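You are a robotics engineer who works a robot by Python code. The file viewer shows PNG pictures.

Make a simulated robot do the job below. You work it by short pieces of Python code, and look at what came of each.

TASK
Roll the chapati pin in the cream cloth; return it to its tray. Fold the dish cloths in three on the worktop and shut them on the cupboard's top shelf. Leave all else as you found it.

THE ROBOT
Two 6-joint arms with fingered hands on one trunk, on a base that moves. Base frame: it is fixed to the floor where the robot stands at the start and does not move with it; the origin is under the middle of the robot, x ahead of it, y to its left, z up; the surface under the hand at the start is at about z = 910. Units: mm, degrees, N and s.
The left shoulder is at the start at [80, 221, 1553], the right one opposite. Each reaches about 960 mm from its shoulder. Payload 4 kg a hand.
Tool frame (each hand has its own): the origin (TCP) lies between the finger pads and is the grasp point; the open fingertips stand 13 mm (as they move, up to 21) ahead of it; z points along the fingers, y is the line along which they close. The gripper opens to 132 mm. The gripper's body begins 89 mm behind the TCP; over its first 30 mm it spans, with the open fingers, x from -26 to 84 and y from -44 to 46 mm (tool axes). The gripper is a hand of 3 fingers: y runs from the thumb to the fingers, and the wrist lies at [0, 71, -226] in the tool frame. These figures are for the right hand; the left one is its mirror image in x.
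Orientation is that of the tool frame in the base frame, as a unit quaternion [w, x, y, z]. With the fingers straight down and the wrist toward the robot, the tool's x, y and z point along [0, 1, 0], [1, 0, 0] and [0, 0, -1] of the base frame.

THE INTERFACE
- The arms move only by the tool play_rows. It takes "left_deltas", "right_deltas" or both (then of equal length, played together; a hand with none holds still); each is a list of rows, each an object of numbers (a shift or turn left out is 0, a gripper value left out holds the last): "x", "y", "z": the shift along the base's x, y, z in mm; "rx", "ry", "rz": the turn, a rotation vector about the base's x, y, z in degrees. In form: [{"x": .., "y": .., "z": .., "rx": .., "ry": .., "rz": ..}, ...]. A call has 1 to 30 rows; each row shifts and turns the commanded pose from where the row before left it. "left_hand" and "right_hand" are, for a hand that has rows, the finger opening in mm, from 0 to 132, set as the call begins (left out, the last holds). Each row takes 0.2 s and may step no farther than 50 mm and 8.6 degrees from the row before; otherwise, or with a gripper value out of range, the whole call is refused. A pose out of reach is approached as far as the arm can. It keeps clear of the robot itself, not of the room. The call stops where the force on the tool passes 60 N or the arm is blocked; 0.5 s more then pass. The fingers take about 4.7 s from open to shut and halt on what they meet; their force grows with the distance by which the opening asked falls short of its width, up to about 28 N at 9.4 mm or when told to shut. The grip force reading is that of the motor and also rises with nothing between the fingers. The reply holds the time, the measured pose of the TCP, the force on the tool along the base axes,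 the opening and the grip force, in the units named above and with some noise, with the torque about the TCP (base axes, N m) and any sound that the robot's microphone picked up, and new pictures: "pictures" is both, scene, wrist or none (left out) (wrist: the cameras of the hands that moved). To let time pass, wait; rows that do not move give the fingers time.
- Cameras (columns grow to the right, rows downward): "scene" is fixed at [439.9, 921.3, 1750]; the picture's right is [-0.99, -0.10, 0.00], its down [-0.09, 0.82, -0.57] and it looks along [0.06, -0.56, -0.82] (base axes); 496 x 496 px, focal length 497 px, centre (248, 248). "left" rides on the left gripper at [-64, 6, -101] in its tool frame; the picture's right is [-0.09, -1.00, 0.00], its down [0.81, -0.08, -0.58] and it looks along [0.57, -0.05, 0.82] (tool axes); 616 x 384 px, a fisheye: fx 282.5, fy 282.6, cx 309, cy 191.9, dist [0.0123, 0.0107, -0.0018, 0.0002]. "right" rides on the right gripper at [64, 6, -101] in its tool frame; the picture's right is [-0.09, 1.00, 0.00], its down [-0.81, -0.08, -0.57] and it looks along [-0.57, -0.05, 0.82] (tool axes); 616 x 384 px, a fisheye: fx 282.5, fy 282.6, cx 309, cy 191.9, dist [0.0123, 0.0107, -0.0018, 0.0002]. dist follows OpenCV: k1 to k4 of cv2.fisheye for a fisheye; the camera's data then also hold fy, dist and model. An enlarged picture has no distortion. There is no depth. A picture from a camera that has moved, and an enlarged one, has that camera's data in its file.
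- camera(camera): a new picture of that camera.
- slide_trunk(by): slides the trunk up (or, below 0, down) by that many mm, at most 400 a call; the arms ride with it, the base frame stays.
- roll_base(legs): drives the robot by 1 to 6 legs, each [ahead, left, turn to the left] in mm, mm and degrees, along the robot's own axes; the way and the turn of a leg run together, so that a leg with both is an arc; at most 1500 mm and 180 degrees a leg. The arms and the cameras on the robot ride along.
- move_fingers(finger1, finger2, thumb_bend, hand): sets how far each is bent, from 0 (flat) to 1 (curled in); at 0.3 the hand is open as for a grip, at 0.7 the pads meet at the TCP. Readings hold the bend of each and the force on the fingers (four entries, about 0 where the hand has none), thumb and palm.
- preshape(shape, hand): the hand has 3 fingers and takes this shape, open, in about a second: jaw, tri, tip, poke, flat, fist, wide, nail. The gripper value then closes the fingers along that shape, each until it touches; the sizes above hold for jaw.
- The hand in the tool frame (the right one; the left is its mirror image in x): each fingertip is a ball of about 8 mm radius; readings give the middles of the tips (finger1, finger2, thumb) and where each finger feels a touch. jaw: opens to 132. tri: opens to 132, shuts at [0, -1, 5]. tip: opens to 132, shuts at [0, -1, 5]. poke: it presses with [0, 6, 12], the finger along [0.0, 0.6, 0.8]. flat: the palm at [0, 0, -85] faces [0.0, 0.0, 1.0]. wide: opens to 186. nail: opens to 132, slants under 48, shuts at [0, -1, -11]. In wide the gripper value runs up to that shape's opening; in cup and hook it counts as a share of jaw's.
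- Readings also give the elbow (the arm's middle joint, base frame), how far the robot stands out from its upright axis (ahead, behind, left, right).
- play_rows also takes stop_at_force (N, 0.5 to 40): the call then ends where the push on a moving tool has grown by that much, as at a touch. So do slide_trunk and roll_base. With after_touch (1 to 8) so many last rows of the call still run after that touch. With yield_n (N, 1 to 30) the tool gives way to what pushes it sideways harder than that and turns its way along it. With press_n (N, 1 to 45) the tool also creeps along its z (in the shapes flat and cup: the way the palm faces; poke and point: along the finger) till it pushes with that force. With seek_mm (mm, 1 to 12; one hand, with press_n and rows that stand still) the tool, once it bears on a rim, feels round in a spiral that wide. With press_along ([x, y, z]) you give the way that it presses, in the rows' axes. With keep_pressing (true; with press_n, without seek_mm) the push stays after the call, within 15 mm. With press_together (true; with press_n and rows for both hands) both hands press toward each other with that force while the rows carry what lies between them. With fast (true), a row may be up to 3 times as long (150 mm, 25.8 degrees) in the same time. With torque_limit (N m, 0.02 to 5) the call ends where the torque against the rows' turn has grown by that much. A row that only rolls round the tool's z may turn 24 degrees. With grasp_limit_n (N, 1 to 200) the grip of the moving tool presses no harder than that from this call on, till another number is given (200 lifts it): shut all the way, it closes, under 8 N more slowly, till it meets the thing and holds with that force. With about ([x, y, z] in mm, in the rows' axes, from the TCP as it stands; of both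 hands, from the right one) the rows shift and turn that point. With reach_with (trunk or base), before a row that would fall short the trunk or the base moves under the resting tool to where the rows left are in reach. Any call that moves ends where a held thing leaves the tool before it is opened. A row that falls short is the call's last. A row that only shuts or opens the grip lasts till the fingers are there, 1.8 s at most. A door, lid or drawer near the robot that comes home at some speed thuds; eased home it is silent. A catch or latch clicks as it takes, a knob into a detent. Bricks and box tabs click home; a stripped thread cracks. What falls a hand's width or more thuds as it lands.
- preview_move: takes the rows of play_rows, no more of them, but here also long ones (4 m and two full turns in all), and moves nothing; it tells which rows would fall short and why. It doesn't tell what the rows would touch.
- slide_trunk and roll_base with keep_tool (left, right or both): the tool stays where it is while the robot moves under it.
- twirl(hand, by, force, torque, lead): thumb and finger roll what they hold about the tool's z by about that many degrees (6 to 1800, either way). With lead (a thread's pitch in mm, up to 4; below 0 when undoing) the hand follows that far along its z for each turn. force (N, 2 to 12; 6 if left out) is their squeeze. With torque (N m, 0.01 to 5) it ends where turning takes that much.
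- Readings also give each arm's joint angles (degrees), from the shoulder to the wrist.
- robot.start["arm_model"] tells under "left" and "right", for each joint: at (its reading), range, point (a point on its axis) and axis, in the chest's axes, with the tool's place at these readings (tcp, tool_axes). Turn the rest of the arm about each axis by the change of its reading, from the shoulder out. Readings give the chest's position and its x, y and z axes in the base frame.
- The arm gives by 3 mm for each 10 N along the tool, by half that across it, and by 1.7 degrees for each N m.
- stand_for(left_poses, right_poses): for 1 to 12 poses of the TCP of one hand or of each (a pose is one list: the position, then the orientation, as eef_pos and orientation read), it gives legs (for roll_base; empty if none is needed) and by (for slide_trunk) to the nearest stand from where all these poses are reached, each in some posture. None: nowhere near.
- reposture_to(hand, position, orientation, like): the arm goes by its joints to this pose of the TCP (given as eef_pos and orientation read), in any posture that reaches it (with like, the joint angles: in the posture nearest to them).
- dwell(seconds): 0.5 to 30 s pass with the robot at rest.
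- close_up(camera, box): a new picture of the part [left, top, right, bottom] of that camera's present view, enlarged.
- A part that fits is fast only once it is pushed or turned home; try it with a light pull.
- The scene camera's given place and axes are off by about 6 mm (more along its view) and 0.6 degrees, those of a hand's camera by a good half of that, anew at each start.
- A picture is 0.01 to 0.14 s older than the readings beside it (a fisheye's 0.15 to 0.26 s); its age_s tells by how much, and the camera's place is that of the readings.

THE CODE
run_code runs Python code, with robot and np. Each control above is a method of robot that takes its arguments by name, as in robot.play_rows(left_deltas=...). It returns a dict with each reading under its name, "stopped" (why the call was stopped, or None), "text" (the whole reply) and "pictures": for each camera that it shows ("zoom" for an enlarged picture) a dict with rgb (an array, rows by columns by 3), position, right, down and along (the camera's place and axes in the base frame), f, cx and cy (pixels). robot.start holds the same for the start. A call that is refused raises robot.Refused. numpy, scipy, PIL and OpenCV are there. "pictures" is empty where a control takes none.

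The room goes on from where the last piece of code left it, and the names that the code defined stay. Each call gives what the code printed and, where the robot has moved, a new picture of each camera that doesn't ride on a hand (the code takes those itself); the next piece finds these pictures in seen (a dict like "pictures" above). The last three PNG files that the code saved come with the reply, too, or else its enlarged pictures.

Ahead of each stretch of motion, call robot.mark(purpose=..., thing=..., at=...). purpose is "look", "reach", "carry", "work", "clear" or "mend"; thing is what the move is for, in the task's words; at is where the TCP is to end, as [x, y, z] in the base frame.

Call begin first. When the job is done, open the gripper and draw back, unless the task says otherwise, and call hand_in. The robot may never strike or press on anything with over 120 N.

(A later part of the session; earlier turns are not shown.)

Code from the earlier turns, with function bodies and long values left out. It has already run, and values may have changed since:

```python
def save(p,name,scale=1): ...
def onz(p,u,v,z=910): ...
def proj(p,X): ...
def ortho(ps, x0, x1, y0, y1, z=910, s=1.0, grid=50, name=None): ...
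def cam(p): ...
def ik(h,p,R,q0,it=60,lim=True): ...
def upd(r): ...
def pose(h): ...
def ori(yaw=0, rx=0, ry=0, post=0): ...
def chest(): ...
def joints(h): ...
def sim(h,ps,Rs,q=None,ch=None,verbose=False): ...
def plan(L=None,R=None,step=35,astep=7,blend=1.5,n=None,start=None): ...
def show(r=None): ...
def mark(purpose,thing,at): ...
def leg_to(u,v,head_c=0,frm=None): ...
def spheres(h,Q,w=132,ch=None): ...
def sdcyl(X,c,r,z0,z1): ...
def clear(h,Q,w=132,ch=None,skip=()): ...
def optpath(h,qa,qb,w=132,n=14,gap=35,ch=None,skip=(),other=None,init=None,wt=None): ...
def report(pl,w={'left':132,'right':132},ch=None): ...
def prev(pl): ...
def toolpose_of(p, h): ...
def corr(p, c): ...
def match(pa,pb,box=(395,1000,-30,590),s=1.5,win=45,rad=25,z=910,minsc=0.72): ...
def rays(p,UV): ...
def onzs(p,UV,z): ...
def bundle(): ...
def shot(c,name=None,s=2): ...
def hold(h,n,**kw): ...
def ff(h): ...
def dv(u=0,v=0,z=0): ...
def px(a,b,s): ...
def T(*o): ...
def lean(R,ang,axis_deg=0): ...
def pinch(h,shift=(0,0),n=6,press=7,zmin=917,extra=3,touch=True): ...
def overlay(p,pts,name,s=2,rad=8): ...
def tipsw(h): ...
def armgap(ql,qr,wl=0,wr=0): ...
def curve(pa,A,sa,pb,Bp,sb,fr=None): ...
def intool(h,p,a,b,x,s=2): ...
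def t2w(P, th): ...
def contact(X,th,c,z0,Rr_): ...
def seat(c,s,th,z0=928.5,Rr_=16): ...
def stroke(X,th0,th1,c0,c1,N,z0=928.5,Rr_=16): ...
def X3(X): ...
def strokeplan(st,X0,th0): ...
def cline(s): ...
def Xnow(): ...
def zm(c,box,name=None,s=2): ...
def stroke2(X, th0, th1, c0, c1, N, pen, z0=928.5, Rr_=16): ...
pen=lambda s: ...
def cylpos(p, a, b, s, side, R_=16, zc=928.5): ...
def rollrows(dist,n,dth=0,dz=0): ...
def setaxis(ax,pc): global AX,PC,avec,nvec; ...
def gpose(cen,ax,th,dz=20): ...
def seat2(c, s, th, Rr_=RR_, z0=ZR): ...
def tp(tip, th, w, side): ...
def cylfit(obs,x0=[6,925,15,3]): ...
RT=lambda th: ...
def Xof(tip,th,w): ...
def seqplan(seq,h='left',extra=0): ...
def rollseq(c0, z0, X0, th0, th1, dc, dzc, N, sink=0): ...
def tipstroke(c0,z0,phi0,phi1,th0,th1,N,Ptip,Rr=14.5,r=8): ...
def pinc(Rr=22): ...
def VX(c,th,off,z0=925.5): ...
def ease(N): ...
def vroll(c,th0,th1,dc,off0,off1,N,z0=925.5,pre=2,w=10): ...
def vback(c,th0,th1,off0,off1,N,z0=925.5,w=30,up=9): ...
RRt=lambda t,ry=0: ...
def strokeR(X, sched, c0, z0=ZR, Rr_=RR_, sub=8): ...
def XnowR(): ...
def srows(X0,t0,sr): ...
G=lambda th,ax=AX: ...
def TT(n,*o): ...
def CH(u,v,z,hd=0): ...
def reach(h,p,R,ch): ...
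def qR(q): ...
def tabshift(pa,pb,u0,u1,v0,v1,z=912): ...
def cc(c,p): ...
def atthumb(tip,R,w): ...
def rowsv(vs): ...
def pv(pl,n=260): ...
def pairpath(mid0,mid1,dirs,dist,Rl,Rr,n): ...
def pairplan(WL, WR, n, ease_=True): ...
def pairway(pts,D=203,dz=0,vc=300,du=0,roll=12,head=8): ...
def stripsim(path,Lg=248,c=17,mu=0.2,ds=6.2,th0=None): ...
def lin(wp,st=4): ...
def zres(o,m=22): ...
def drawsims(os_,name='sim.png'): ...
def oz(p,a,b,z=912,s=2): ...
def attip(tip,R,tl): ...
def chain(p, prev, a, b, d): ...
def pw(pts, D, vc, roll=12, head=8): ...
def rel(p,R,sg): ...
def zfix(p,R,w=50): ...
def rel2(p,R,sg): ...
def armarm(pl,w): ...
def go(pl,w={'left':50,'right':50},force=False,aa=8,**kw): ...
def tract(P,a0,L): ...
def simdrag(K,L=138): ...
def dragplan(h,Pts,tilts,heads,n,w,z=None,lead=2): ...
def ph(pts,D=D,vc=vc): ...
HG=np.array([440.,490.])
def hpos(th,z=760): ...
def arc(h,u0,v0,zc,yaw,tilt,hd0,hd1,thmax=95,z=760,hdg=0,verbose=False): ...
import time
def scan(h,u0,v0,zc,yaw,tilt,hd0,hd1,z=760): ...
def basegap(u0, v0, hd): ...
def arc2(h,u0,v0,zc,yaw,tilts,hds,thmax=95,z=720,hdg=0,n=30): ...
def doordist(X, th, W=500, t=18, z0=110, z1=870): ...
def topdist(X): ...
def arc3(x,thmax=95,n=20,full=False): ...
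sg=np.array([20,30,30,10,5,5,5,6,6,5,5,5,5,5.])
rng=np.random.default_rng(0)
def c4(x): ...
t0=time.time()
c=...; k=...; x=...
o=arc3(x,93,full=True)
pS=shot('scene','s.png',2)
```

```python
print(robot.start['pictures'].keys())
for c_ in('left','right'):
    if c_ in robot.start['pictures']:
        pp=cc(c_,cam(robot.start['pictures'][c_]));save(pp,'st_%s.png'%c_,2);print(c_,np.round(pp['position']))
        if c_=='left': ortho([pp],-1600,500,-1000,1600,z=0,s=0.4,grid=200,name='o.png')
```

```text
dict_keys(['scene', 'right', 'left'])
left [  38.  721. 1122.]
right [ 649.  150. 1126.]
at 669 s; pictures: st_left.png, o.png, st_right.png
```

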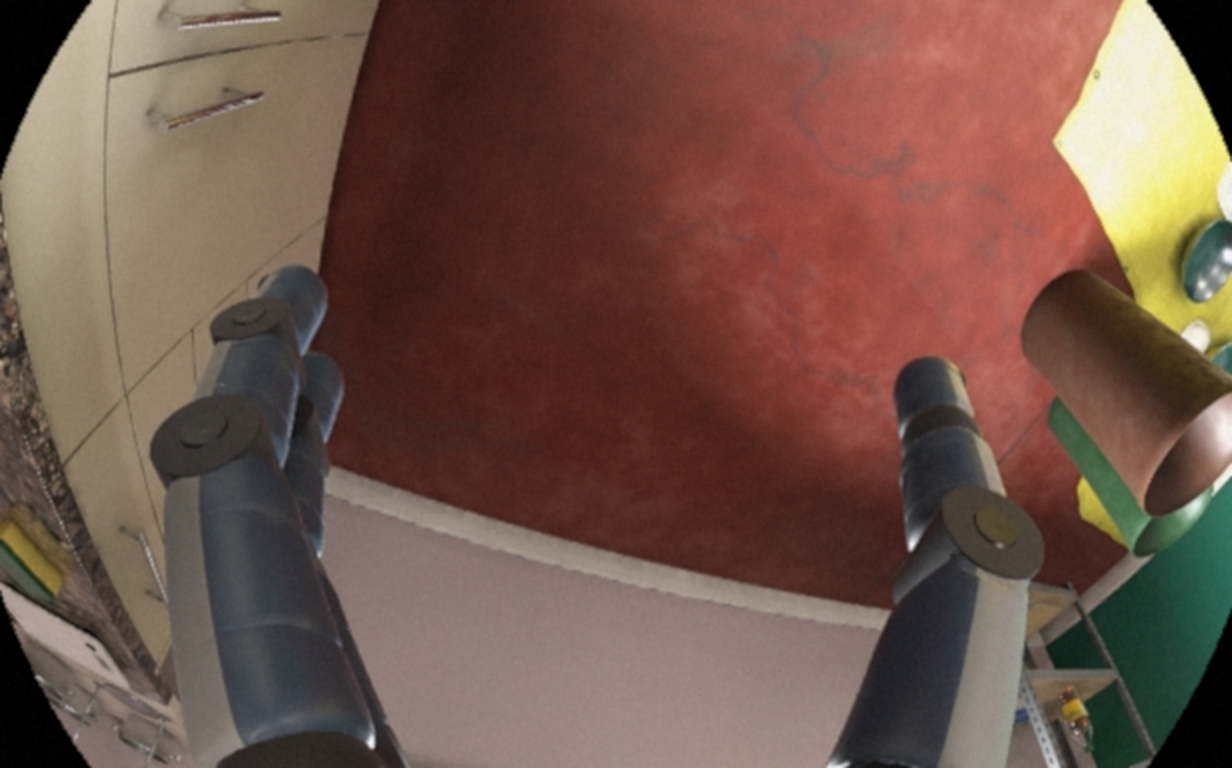

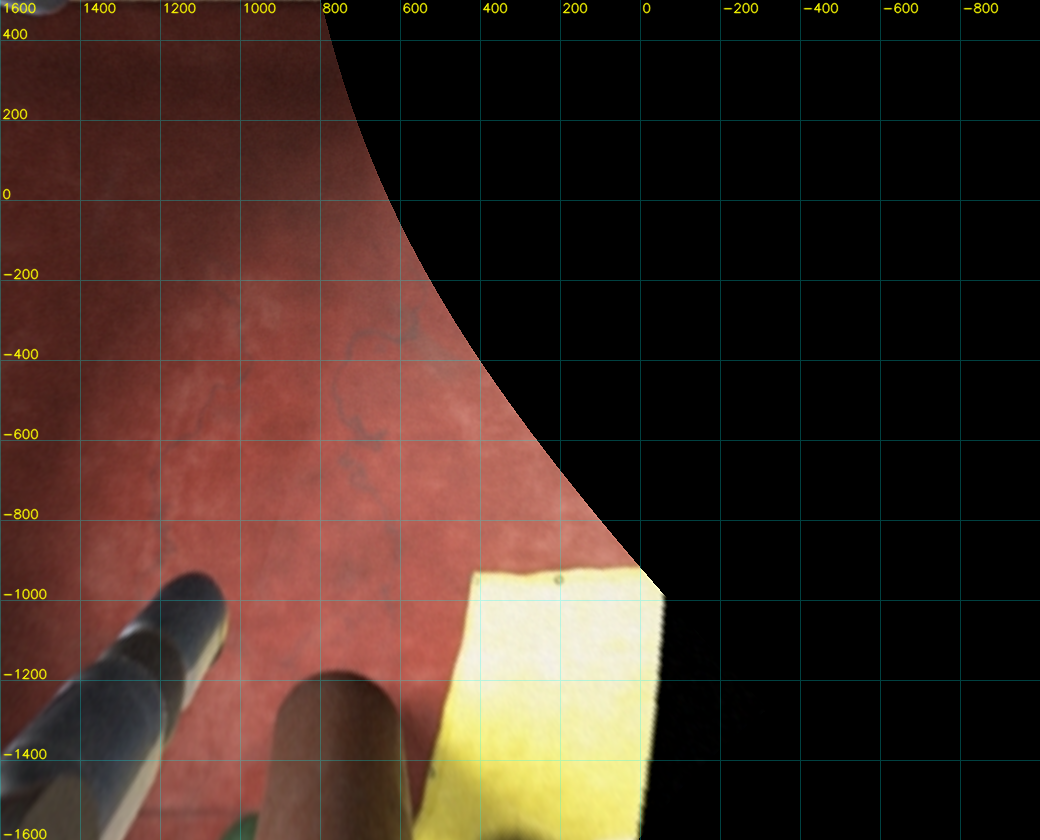

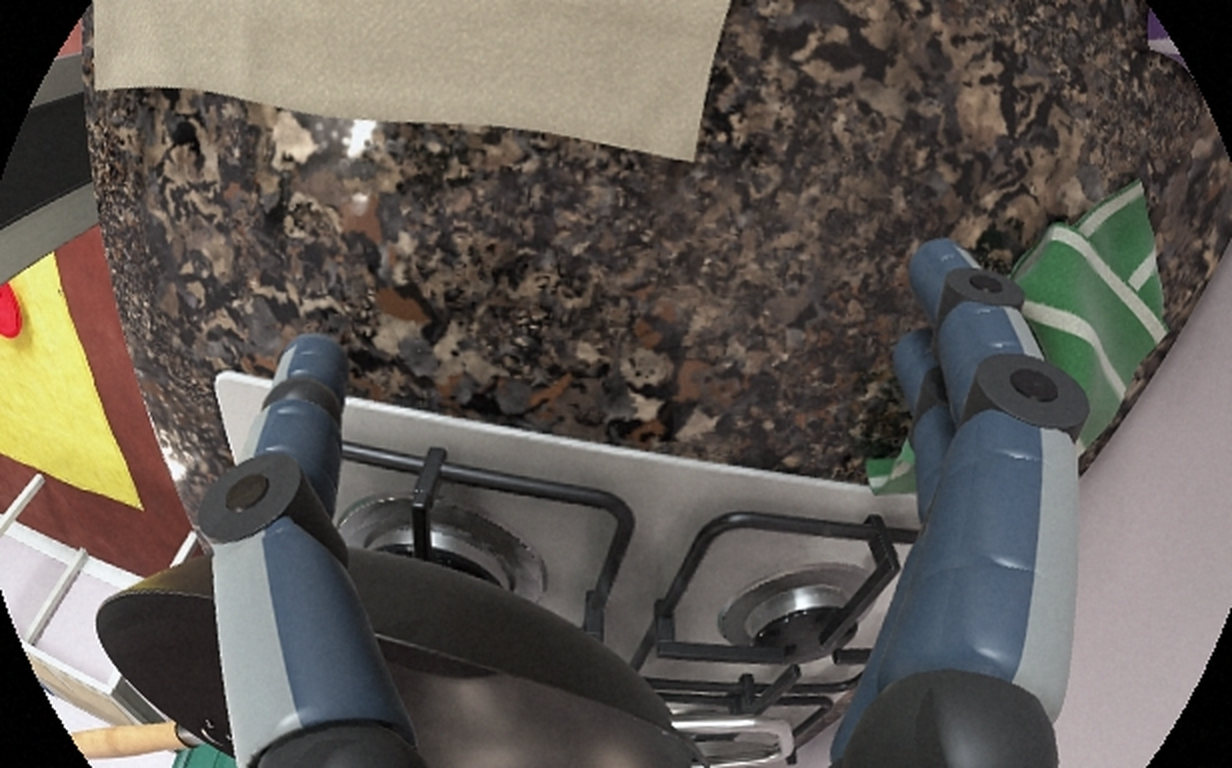

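```python
pp=cc('right',cam(robot.start['pictures']['right']))
print([oz(pp,a,b,0) for a,b in[(55,253),(85,380),(140,508),(0,455),(150,572)]])
for x_ in([-420,-60,1000,756,80,80,80,-25,-47,-50,-84,-84,-84,0],[-400,-60,1000,756,80,80,80,-25,-47,-50,-84,-84,-84,0],[-440,-70,1000,756,80,80,80,-25,-47,-50,-84,-84,-84,0],[-440,-70,1037,756,76,76,76,-25,-47,-50,-84,-84,-84,0],[-440,-70,987,756,80,80,80,-25,-47,-50,-82,-82,-82,0]):
    o=arc3(np.array(x_,float),93,full=True);print(x_[:4],{k:np.round(v,1).tolist() for k,v in o.items() if k not in('q','ps','Rs')},np.round(o['q'][0]),np.round(o['q'][-1]))
```

```text
[array([-933., -534.,    0.]), array([ -974., -1019.,     0.]), array([ -965., -1676.,     0.]), array([-2002., -1702.,     0.]), array([-1157., -2228.,     0.])]
[-420, -60, 1000, 756] {'cost': 19.3, 'mg': [32.6, 57.8, 11.6, 87.2, 25.5, 16.9], 'dq': 11.9, 'cd': 8.4, 'ct': 82.6, 'cb': 55.3, 'ytilt': 5.9, 'bg': 161.5} [-10.  28.  88. -37. -45. -58.] [  74.   27.   89.   77.  -90. -155.]
[-400, -60, 1000, 756] {'cost': 23.4, 'mg': [30.5, 55.1, 9.1, 86.3, 23.5, 16.9], 'dq': 12.5, 'cd': 8.4, 'ct': 82.6, 'cb': 55.3, 'ytilt': 5.9, 'bg': 144.0} [-11.  25.  93. -37. -47. -59.] [  77.   26.   90.   78.  -91. -155.]
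[-440, -70, 1000, 756] {'cost': 13.9, 'mg': [34.3, 61.2, 15.0, 87.9, 27.3, 15.8], 'dq': 11.2, 'cd': 8.4, 'ct': 82.6, 'cb': 55.3, 'ytilt': 5.9, 'bg': 183.8} [ -9.  30.  83. -37. -43. -58.] [  73.   29.   85.   76.  -88. -156.]
[-440, -70, 1037, 756] {'cost': 21.0, 'mg': [34.7, 59.5, 17.5, 90.9, 27.7, 10.6], 'dq': 11.2, 'cd': 7.9, 'ct': 76.1, 'cb': 53.8, 'ytilt': 5.8, 'bg': 183.8} [ -9.  30.  80. -37. -43. -59.] [  72.   28.   83.   73.  -87. -161.]
[-440, -70, 987, 756] {'cost': 15.7, 'mg': [34.4, 62.8, 13.6, 89.2, 26.3, 19.5], 'dq': 10.7, 'cd': 8.7, 'ct': 82.6, 'cb': 55.3, 'ytilt': 7.9, 'bg': 183.8} [ -9.  31.  85. -34. -46. -59.] [  73.   30.   86.   75.  -89. -153.]
at 669 s; pictures: none, as the robot has not moved
```

```python
pl0,Rl0=pose('left');pr0,Rr0=pose('right')
Rh0=ori(-84,0,-80,-25)
pl=plan(L=[(pl0+[0,0,30],Rl0,15),(np.array([700,425,1120.]),ori(-25,0,-58,-15),40),(np.array([790,445,1330.]),Rh0,40)],
        R=[(pr0+[0,0,30],Rr0,15),(np.array([620,170,1110.]),ori(-12,0,-52,4),40),(np.array([560,90,1250.]),ori(-12,0,-70,0),40)],astep=7.5)
mark('clear','green dish cloth',pl['left']['ps'][-1])
r=go(pl,w={'left':50,'right':22},lh=50)
if r is not None:
    pS=shot('scene');z=zm('scene',[100,90,340,250],'s.png',2);pL=shot('left','l.png',2);pR=shot('right','r.png',2)
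```

```text
left rows 19 maxerr 0.0 margin [ 94.  67.  31. 132.  21. 104.] qend [ -6.   7. 116. -29. -49. -68.] dq 6 minelbow z 1213 minwrist z 1163
right rows 19 maxerr 0.2 margin [ 94.  45.   0. 157.  17. 154.] qend [ -0. -21. 147.   7. -95.  10.] dq 6 minelbow z 1210 minwrist z 1161
left {'counter': 0, 'wall': 202, 'wok': 317, 'wokh': 549, 'wokl': 389, 'hob': 381, 'tray': 37}
right {'counter': 5, 'wall': 328, 'wok': 111, 'wokh': 293, 'wokl': 200, 'hob': 185, 'tray': 218}
arm-arm 66 (np.int64(0), np.int64(6), np.int64(6))
left [ 789.3  445.3 1324.7] z [0.9, -0.41, -0.17] y [-0.4, -0.91, 0.1] F [ 2.4  1.4 -4.3] w 50.0 gf 0.1 q [ -7.   6. 117. -30. -49. -66.]
right [ 559.3   89.6 1244.1] z [0.94, 0.0, -0.34] y [0.34, -0.21, 0.92] F [ 0.4 -2.3 -5.3] w 22.6 gf 0.2 q [  0. -22. 147.   8. -94.   9.]
t 674.6 chest [  96.1  297.3 1587. ] {}
at 675 s; pictures: scene, s.png, l.png, r.png
```

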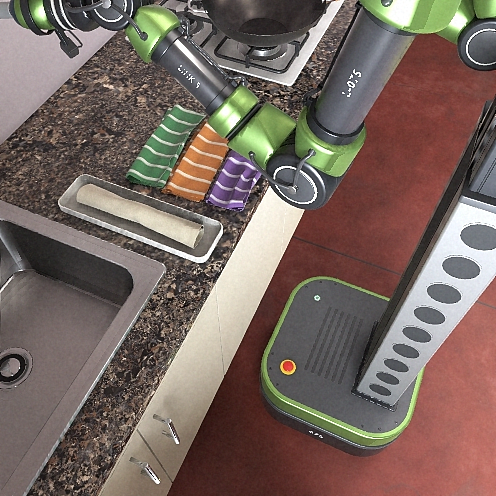

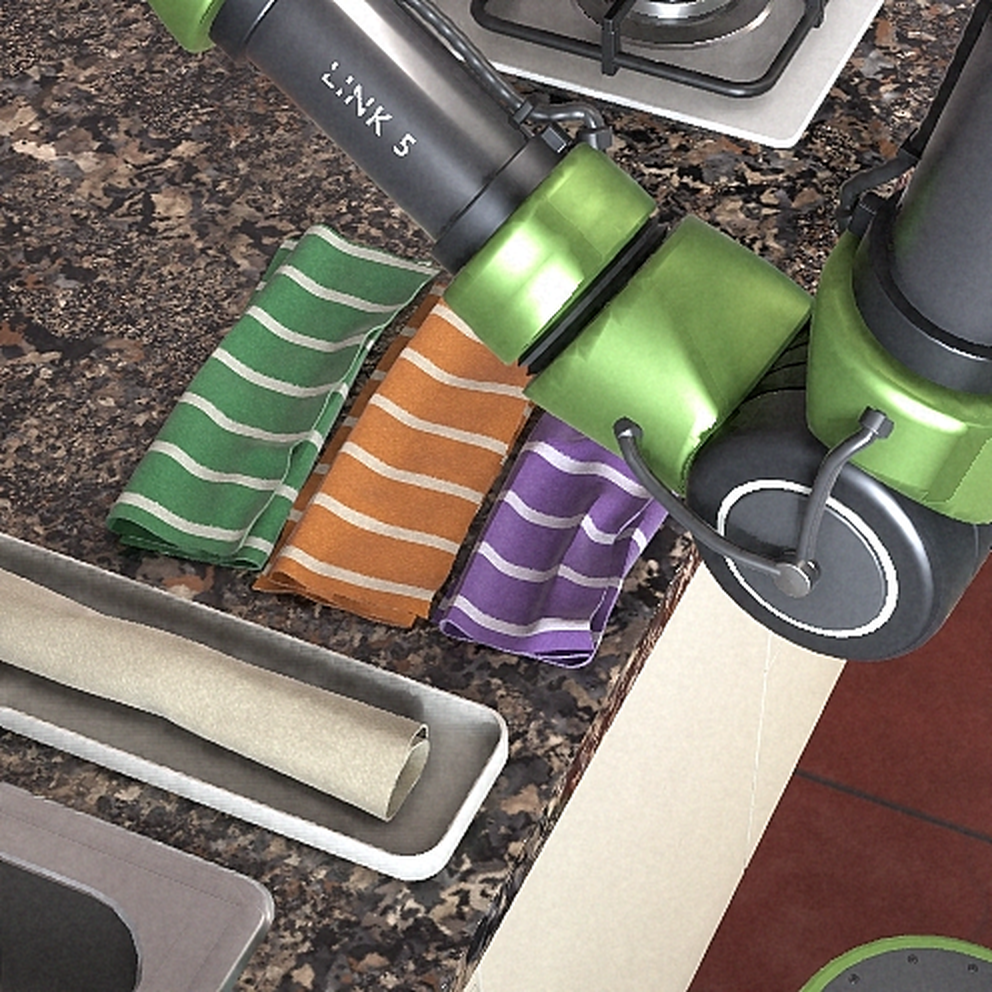

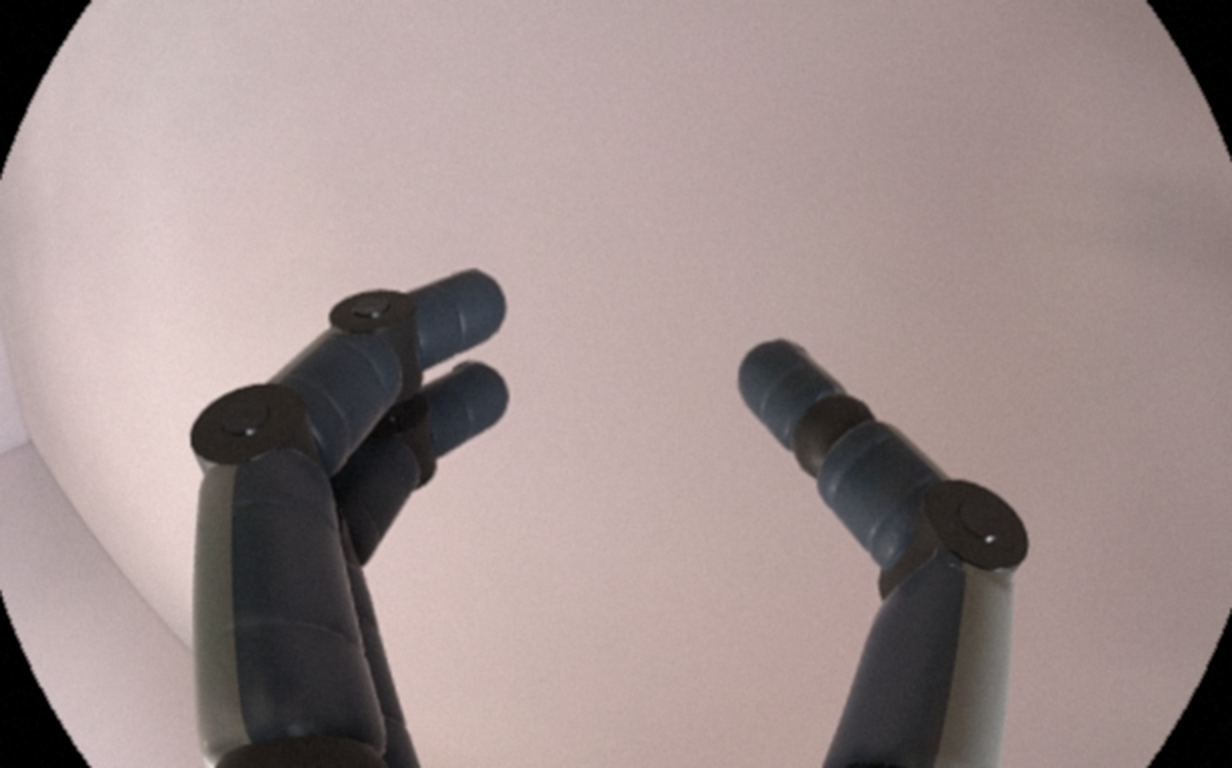

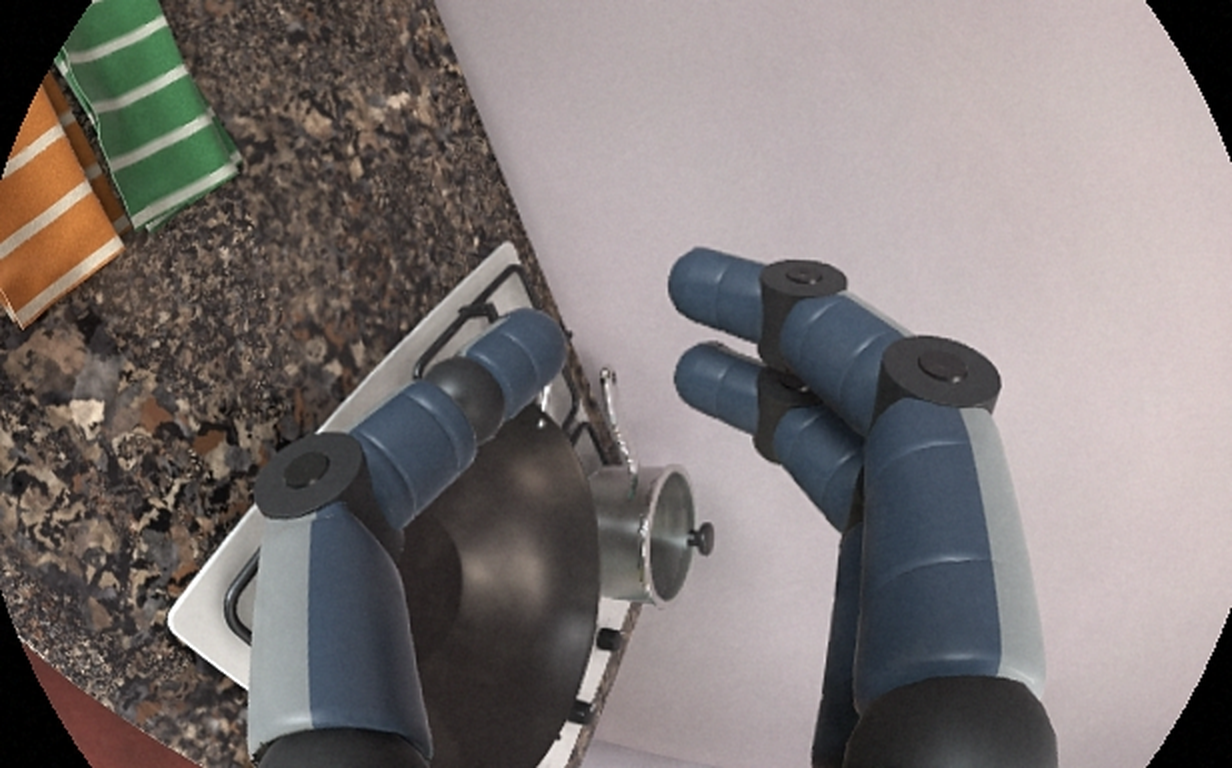

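```python
leg=leg_to(-435,-70,0);print(leg)
# clearance of the riding arms on the way
for f_ in(0.15,0.3,0.5,0.7):
    cp,cR=chest();ch=(cp+f_*np.array([-532,-367,0]),cR)
    print(f_,{k:int(v.min()) for k,v in clear('right',joints('right'),22,ch).items() if k.startswith('wok')})
mark('reach','cupboard door handle',(257,78,1325))
r=upd(robot.roll_base(legs=[leg]));show(r);print(r['stopped'])
pS=shot('scene','s.png',2);pL=shot('left','l.png',2);pR=shot('right','r.png',2)
```

```text
[-530.7, -369.7, -0.1]
0.15 {'wok': 169, 'wokh': 280, 'wokl': 312}
0.3 {'wok': 176, 'wokh': 241, 'wokl': 369}
0.5 {'wok': 218, 'wokh': 210, 'wokl': 457}
0.7 {'wok': 295, 'wokh': 180, 'wokl': 558}
left [ 250.    72.3 1325.3] z [0.89, -0.42, -0.17] y [-0.4, -0.91, 0.1] F [ 3.   1.1 -4.6] w 50.0 gf 0.0 q [ -7.   6. 117. -30. -49. -66.]
right [  16.7 -281.1 1244.9] z [0.94, -0.0, -0.34] y [0.33, -0.21, 0.92] F [ 0.8 -2.4 -5.1] w 22.6 gf 0.0 q [  0. -22. 147.   8. -94.   9.]
t 678.7 chest [-444.9  -69.3 1587. ] {}
None
at 679 s; pictures: scene, s.png, l.png, r.png
```

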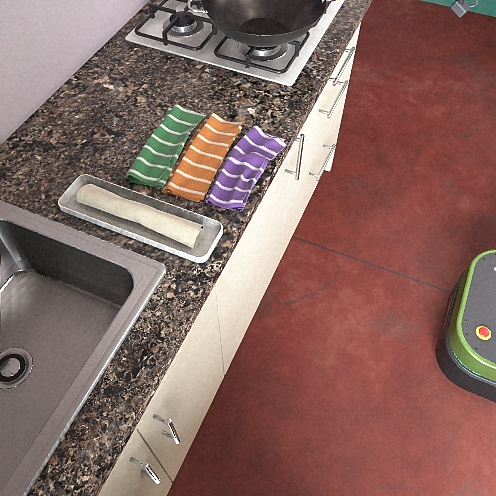

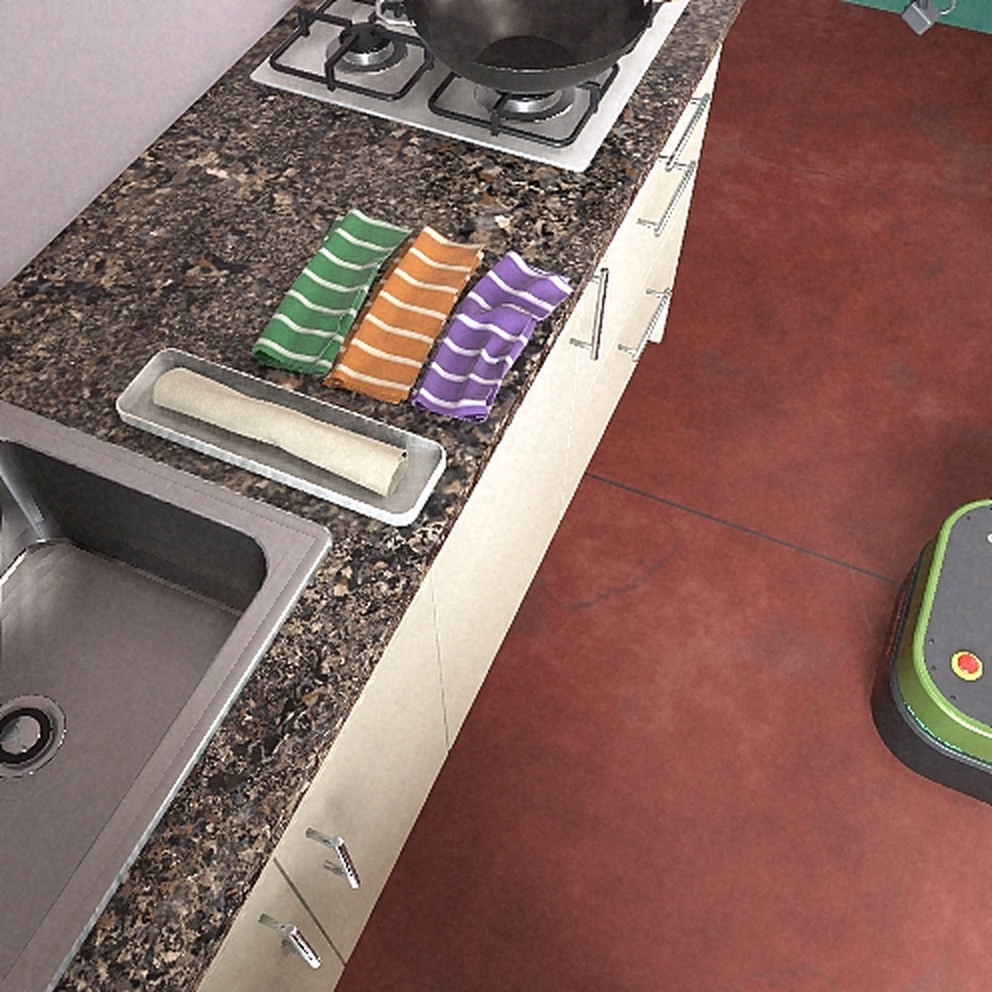

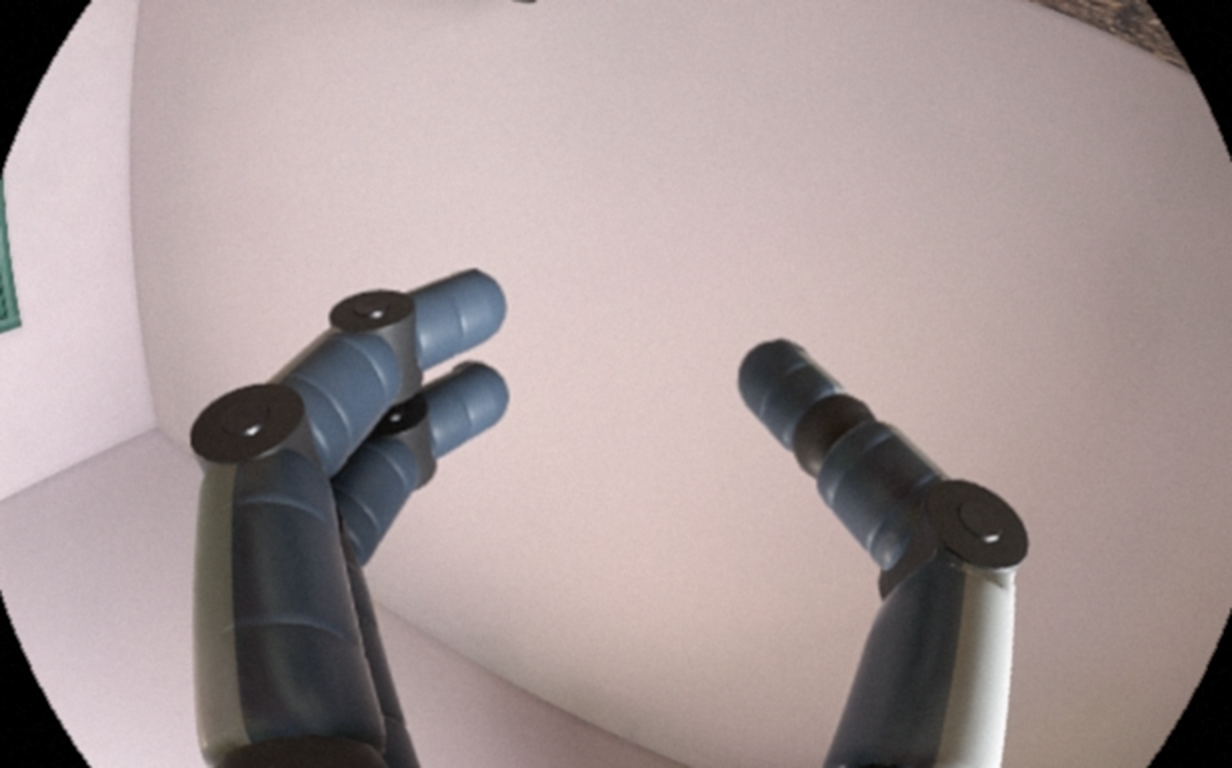

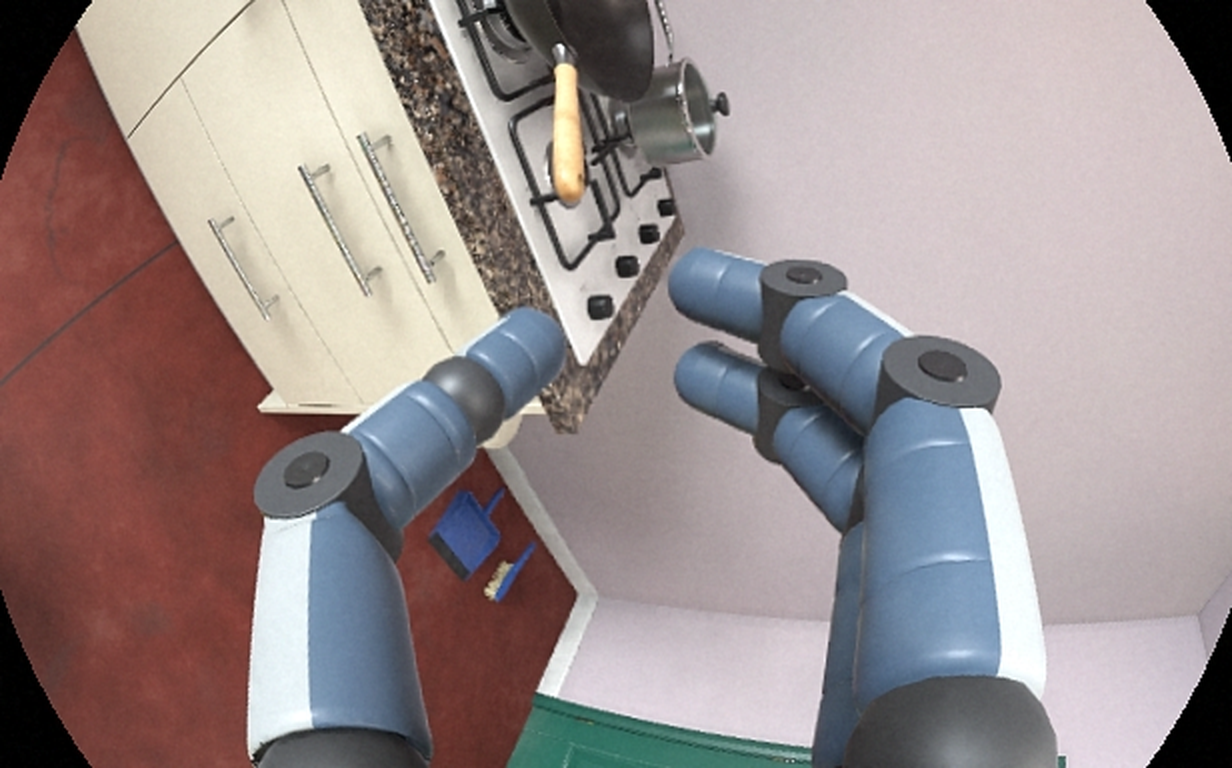

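```python
zc_=zm('scene',[115,90,305,225],'cl.png',2);zh=zm('scene',[270,120,330,195],'zh.png',2)
for dz in(0,-200,-400,-570):
    cp,cR=chest();ch=(cp+[0,0,dz],cR)
    print(dz,[{k:int(v.min()) for k,v in clear(h,joints(h),50,ch).items() if k in('counter','wokh')} for h in('left','right')])
mark('reach','cupboard door handle',(250,72,752))
r=upd(robot.slide_trunk(by=-400));pL1=shot('left');pR1=shot('right')
r=upd(robot.slide_trunk(by=-175));show(r)
pL=shot('left','l.png',2)
```

```text
0 [{'counter': 423, 'wokh': 377}, {'counter': 479, 'wokh': 240}]
-200 [{'counter': 238, 'wokh': 302}, {'counter': 386, 'wokh': 197}]
-400 [{'counter': 116, 'wokh': 320}, {'counter': 349, 'wokh': 294}]
-570 [{'counter': 116, 'wokh': 407}, {'counter': 349, 'wokh': 422}]
left [250.7  72.7 751. ] z [0.89, -0.42, -0.17] y [-0.4, -0.91, 0.1] F [ 2.7  1.1 -4.1] w 50.0 gf 0.1 q [ -7.   6. 117. -30. -49. -66.]
right [  17.1 -280.5  670.8] z [0.94, -0.01, -0.34] y [0.33, -0.21, 0.92] F [ 0.5 -2.9 -4.7] w 22.6 gf 0.0 q [  0. -22. 147.   8. -94.   9.]
t 686.7 chest [-444.5  -68.6 1011.9] {}
at 687 s; pictures: scene, cl.png, zh.png, l.png
```

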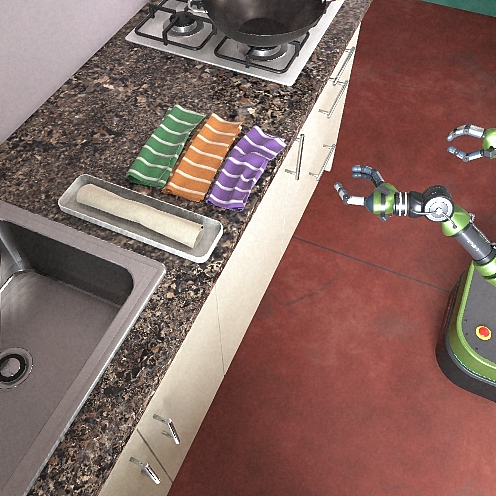

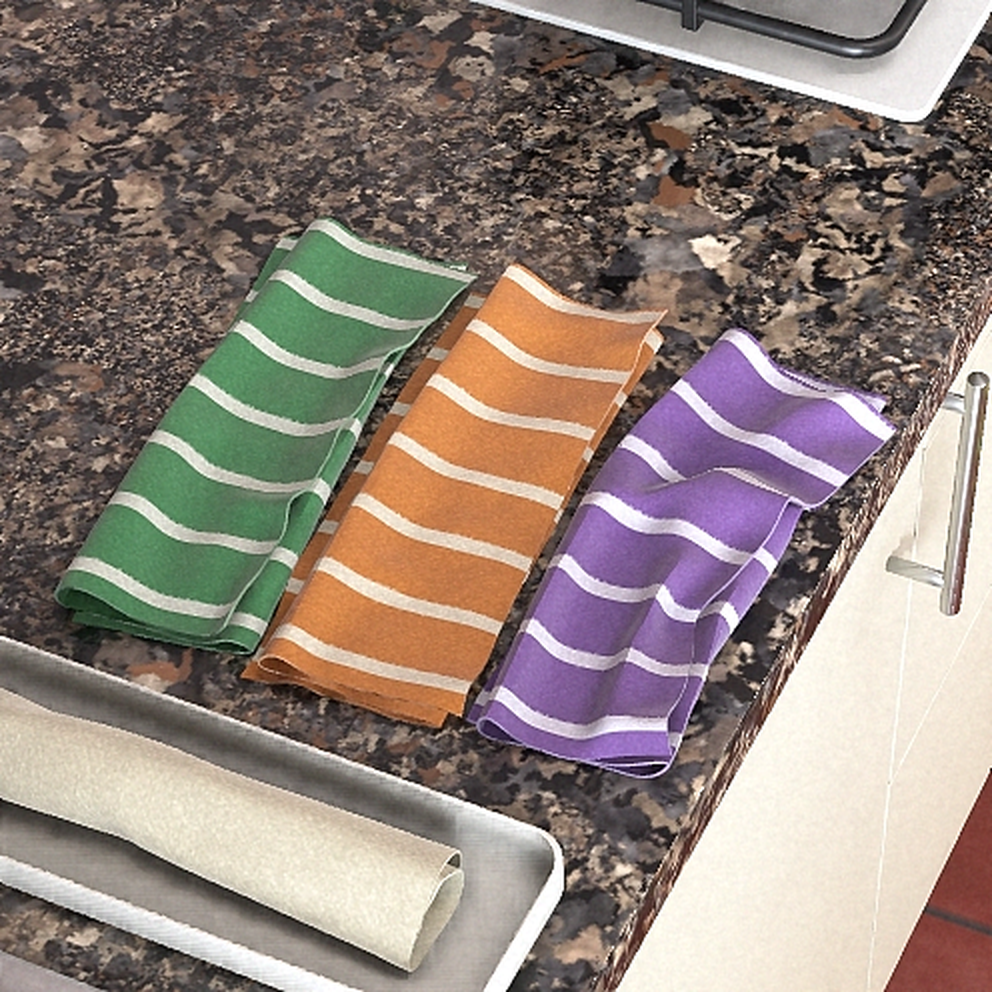

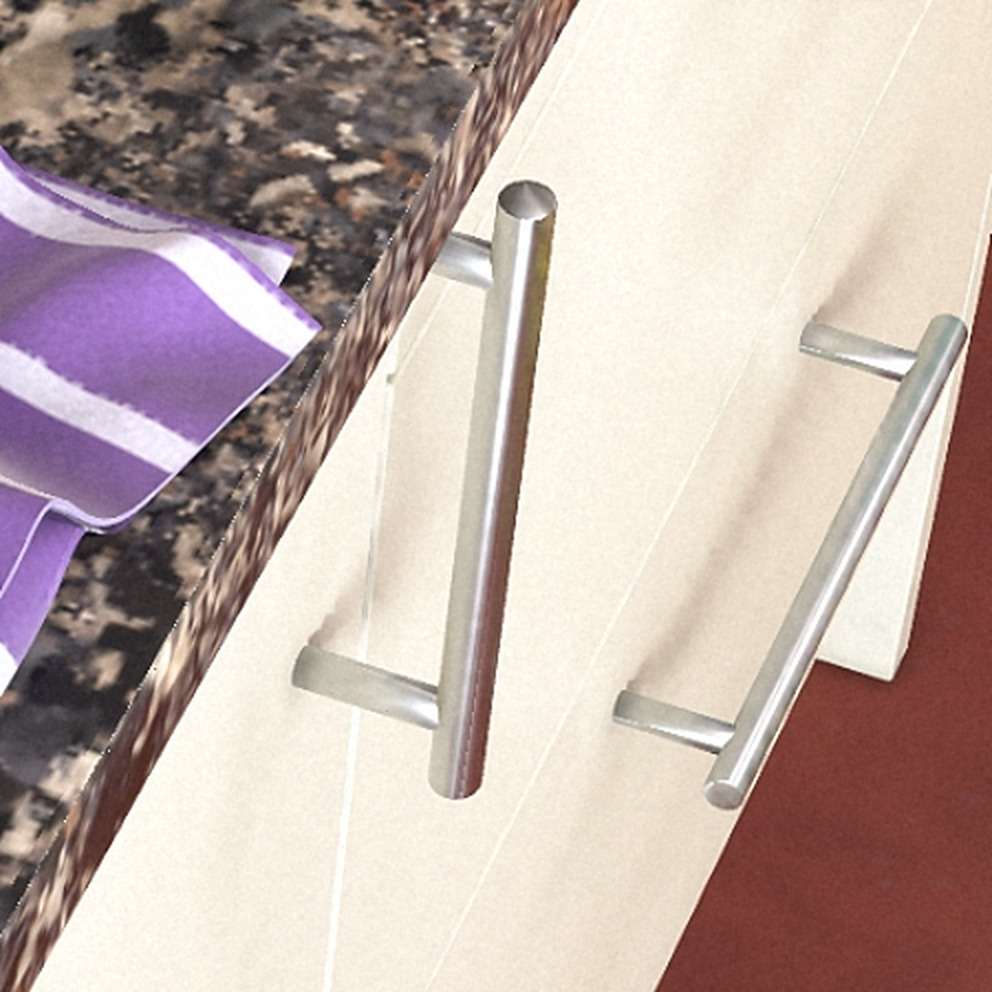

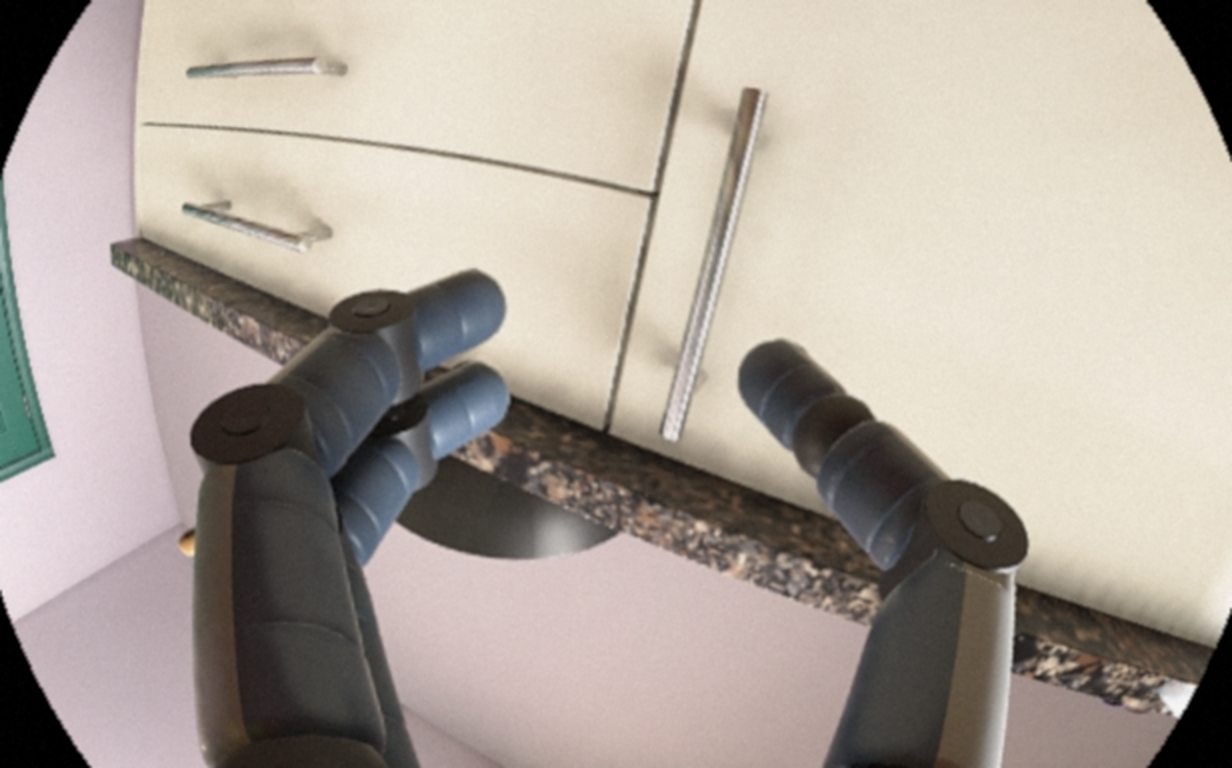

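```python
save(pL1,'l1.png',2)
zl=zm('left',[270,20,440,240],'zl.png',2)
zs=zm('scene',[325,155,405,235],'zs.png',2)
print(np.round(tipsw('left'),1));print(np.round(proj(zs,tipsw('left'))*2))
```

```text
[[239.2  40.5 741.3]
 [244.2  40.8 765.2]
 [268.1 103.  747.1]]
[[360. 260.]
 [357. 178.]
 [149. 396.]]
at 687 s; pictures: l1.png, zl.png, zs.png
```

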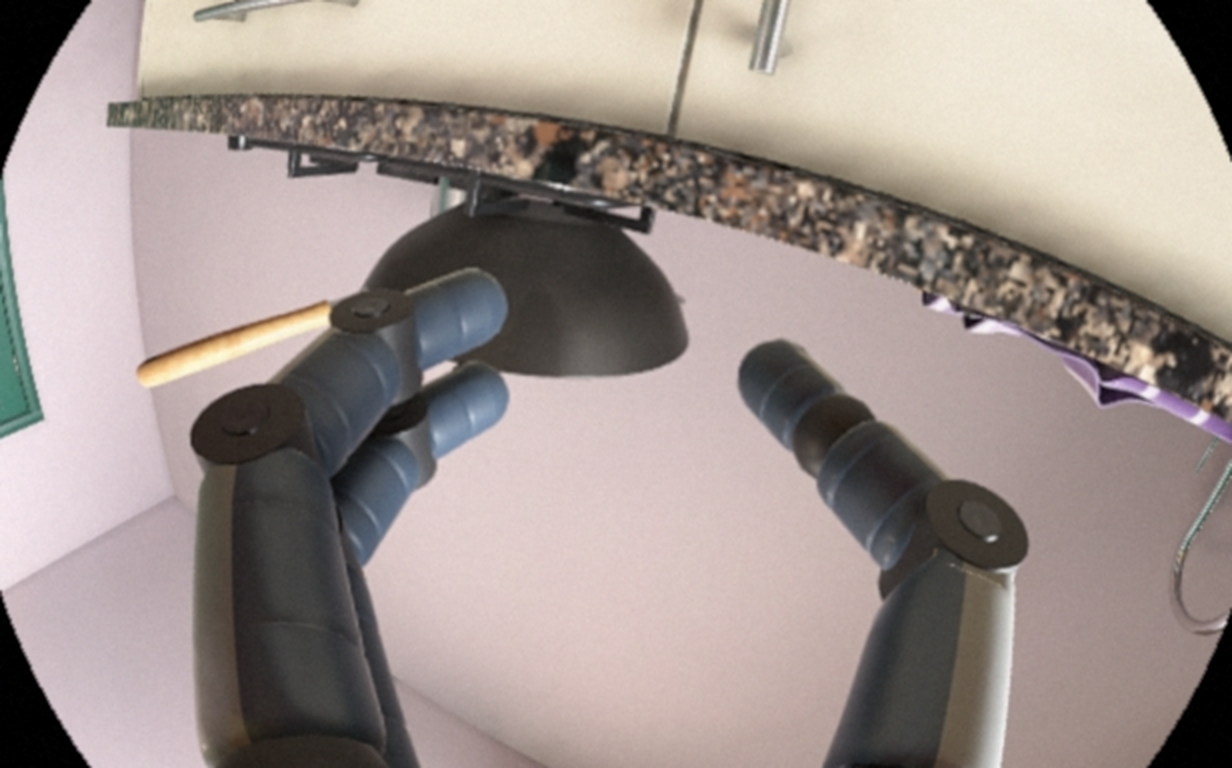

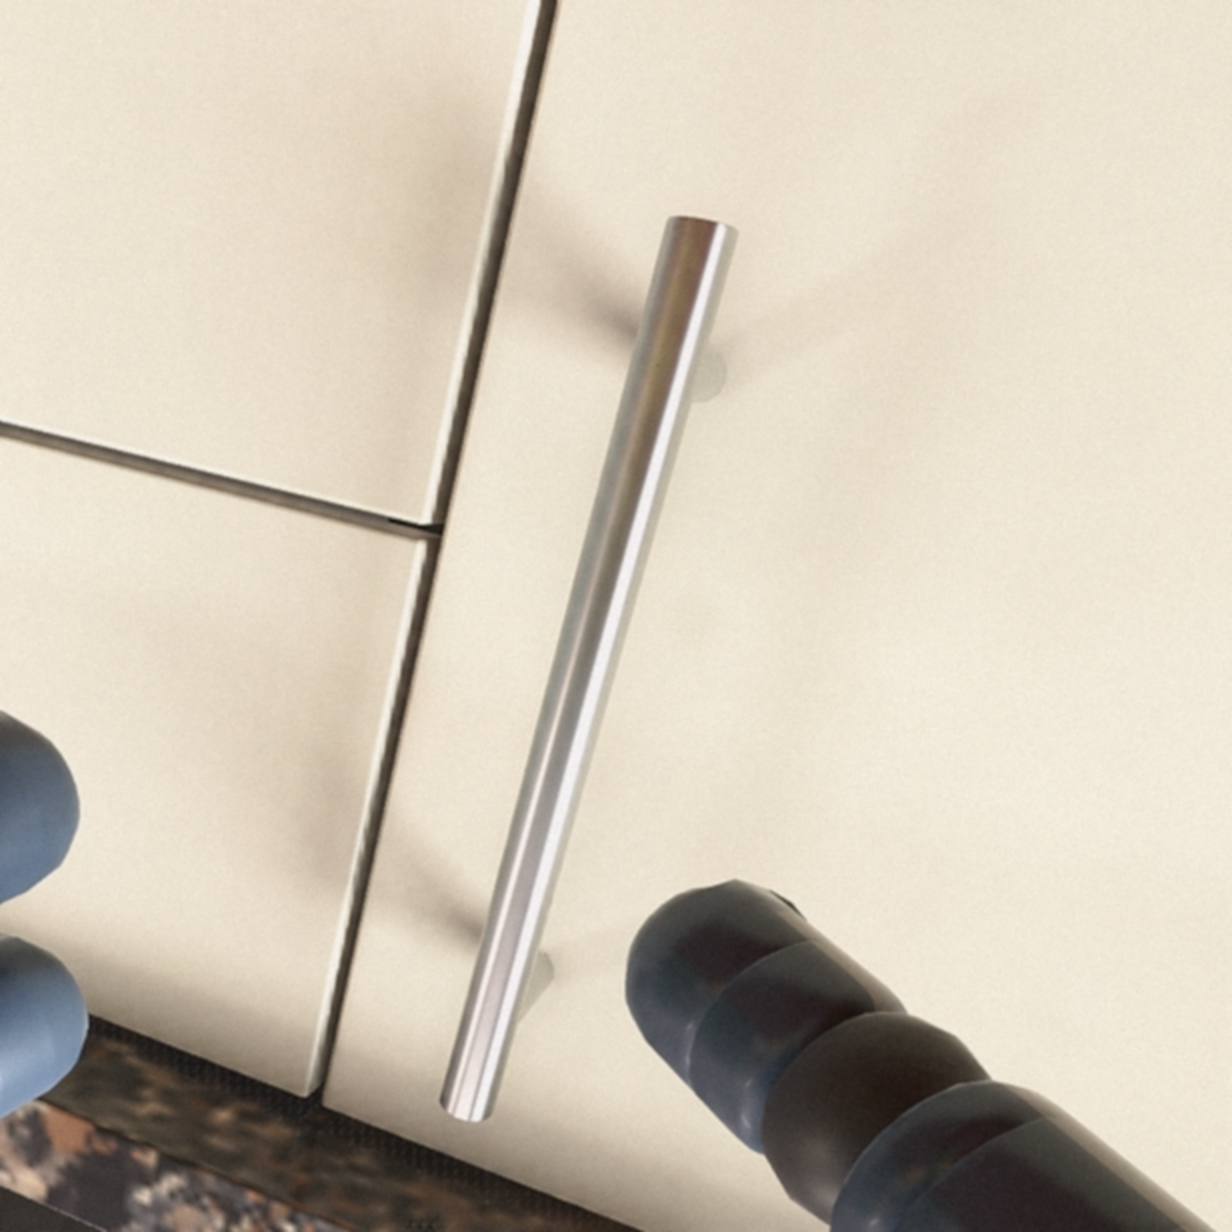

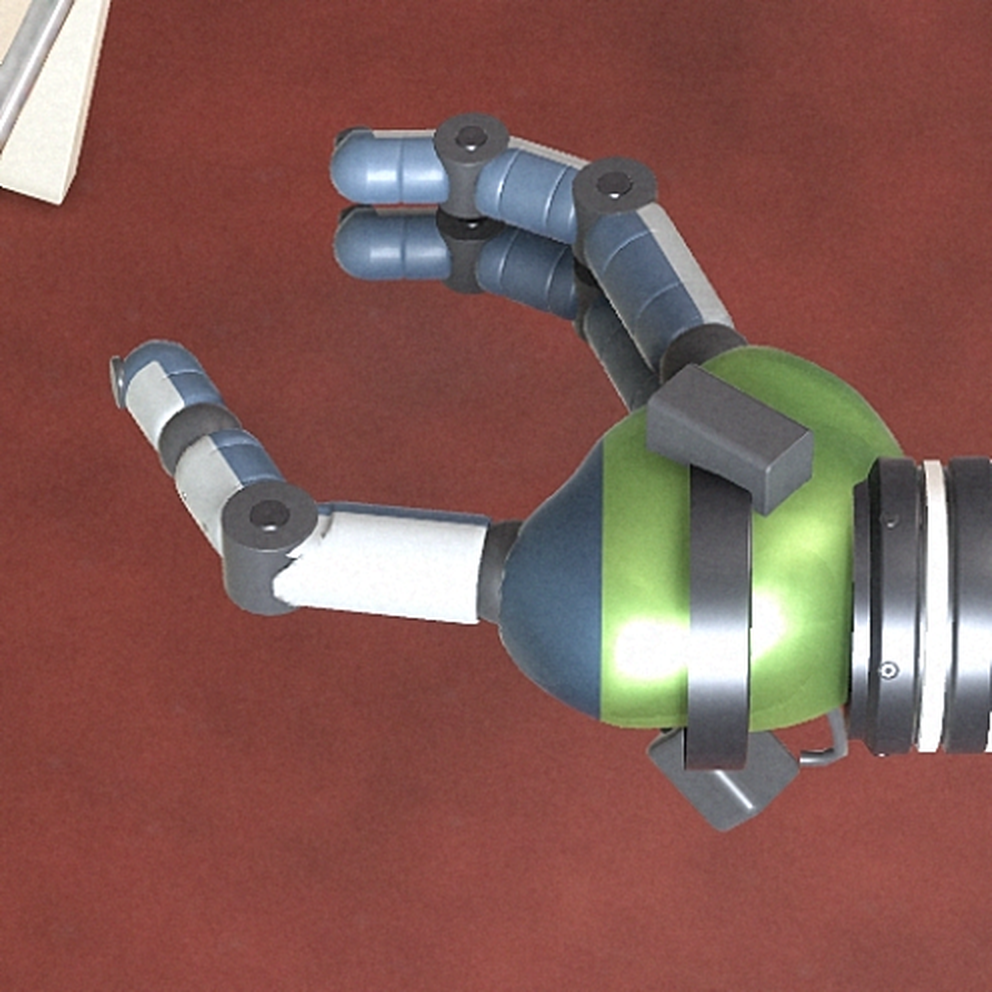

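```python
TT('top(hand)',(zl,467,1106,2),(pL1,763,66,2))
TT('top(all)',(zl,467,1106,2),(pL1,763,66,2),(zh,527,200,2))
TT('bottom',(zl,703,226,2),(zh,456,778,2))
TT('post base',(zl,700,373,2),(zh,300,667,2))
TT('drawer gap',(zl,432,529,2),(zh,390,380,2))
def onu(p,a,b,u,s=2):
    P0=onz(p,*px(a,b,s),0.);P1=onz(p,*px(a,b,s),1000.);return P0+(P1-P0)*(u-P0[0])/(P1[0]-P0[0])
for u_ in(425,435,445): print(u_,np.round(onu(zl,326,1103,u_)),np.round(onu(zl,556,0,u_)),np.round(onu(zl,700,373,u_)))
print('bar dia', np.linalg.norm(onu(zl,667,220,390)-onu(zl,739,232,390)))
```

```text
top(hand) [387.2  60.8 833.8] [0.2 0.2]
top(all) [394.1  57.7 837.1] [2.  4.7 5.2]
bottom [394.1  56.9 671.8] [3.5 3.5]
post base [432.   57.  690.7] [3.1 3.1]
drawer gap [434.6   8.1 731.1] [4.1 4.1]
425 [425.  19. 868.] [425.  17. 634.] [425.  60. 689.]
435 [435.  15. 874.] [435.  14. 632.] [435.  59. 689.]
445 [445.  12. 880.] [445.  11. 630.] [445.  57. 688.]
bar dia 11.770400289620158
at 687 s; pictures: none, as the robot has not moved
```

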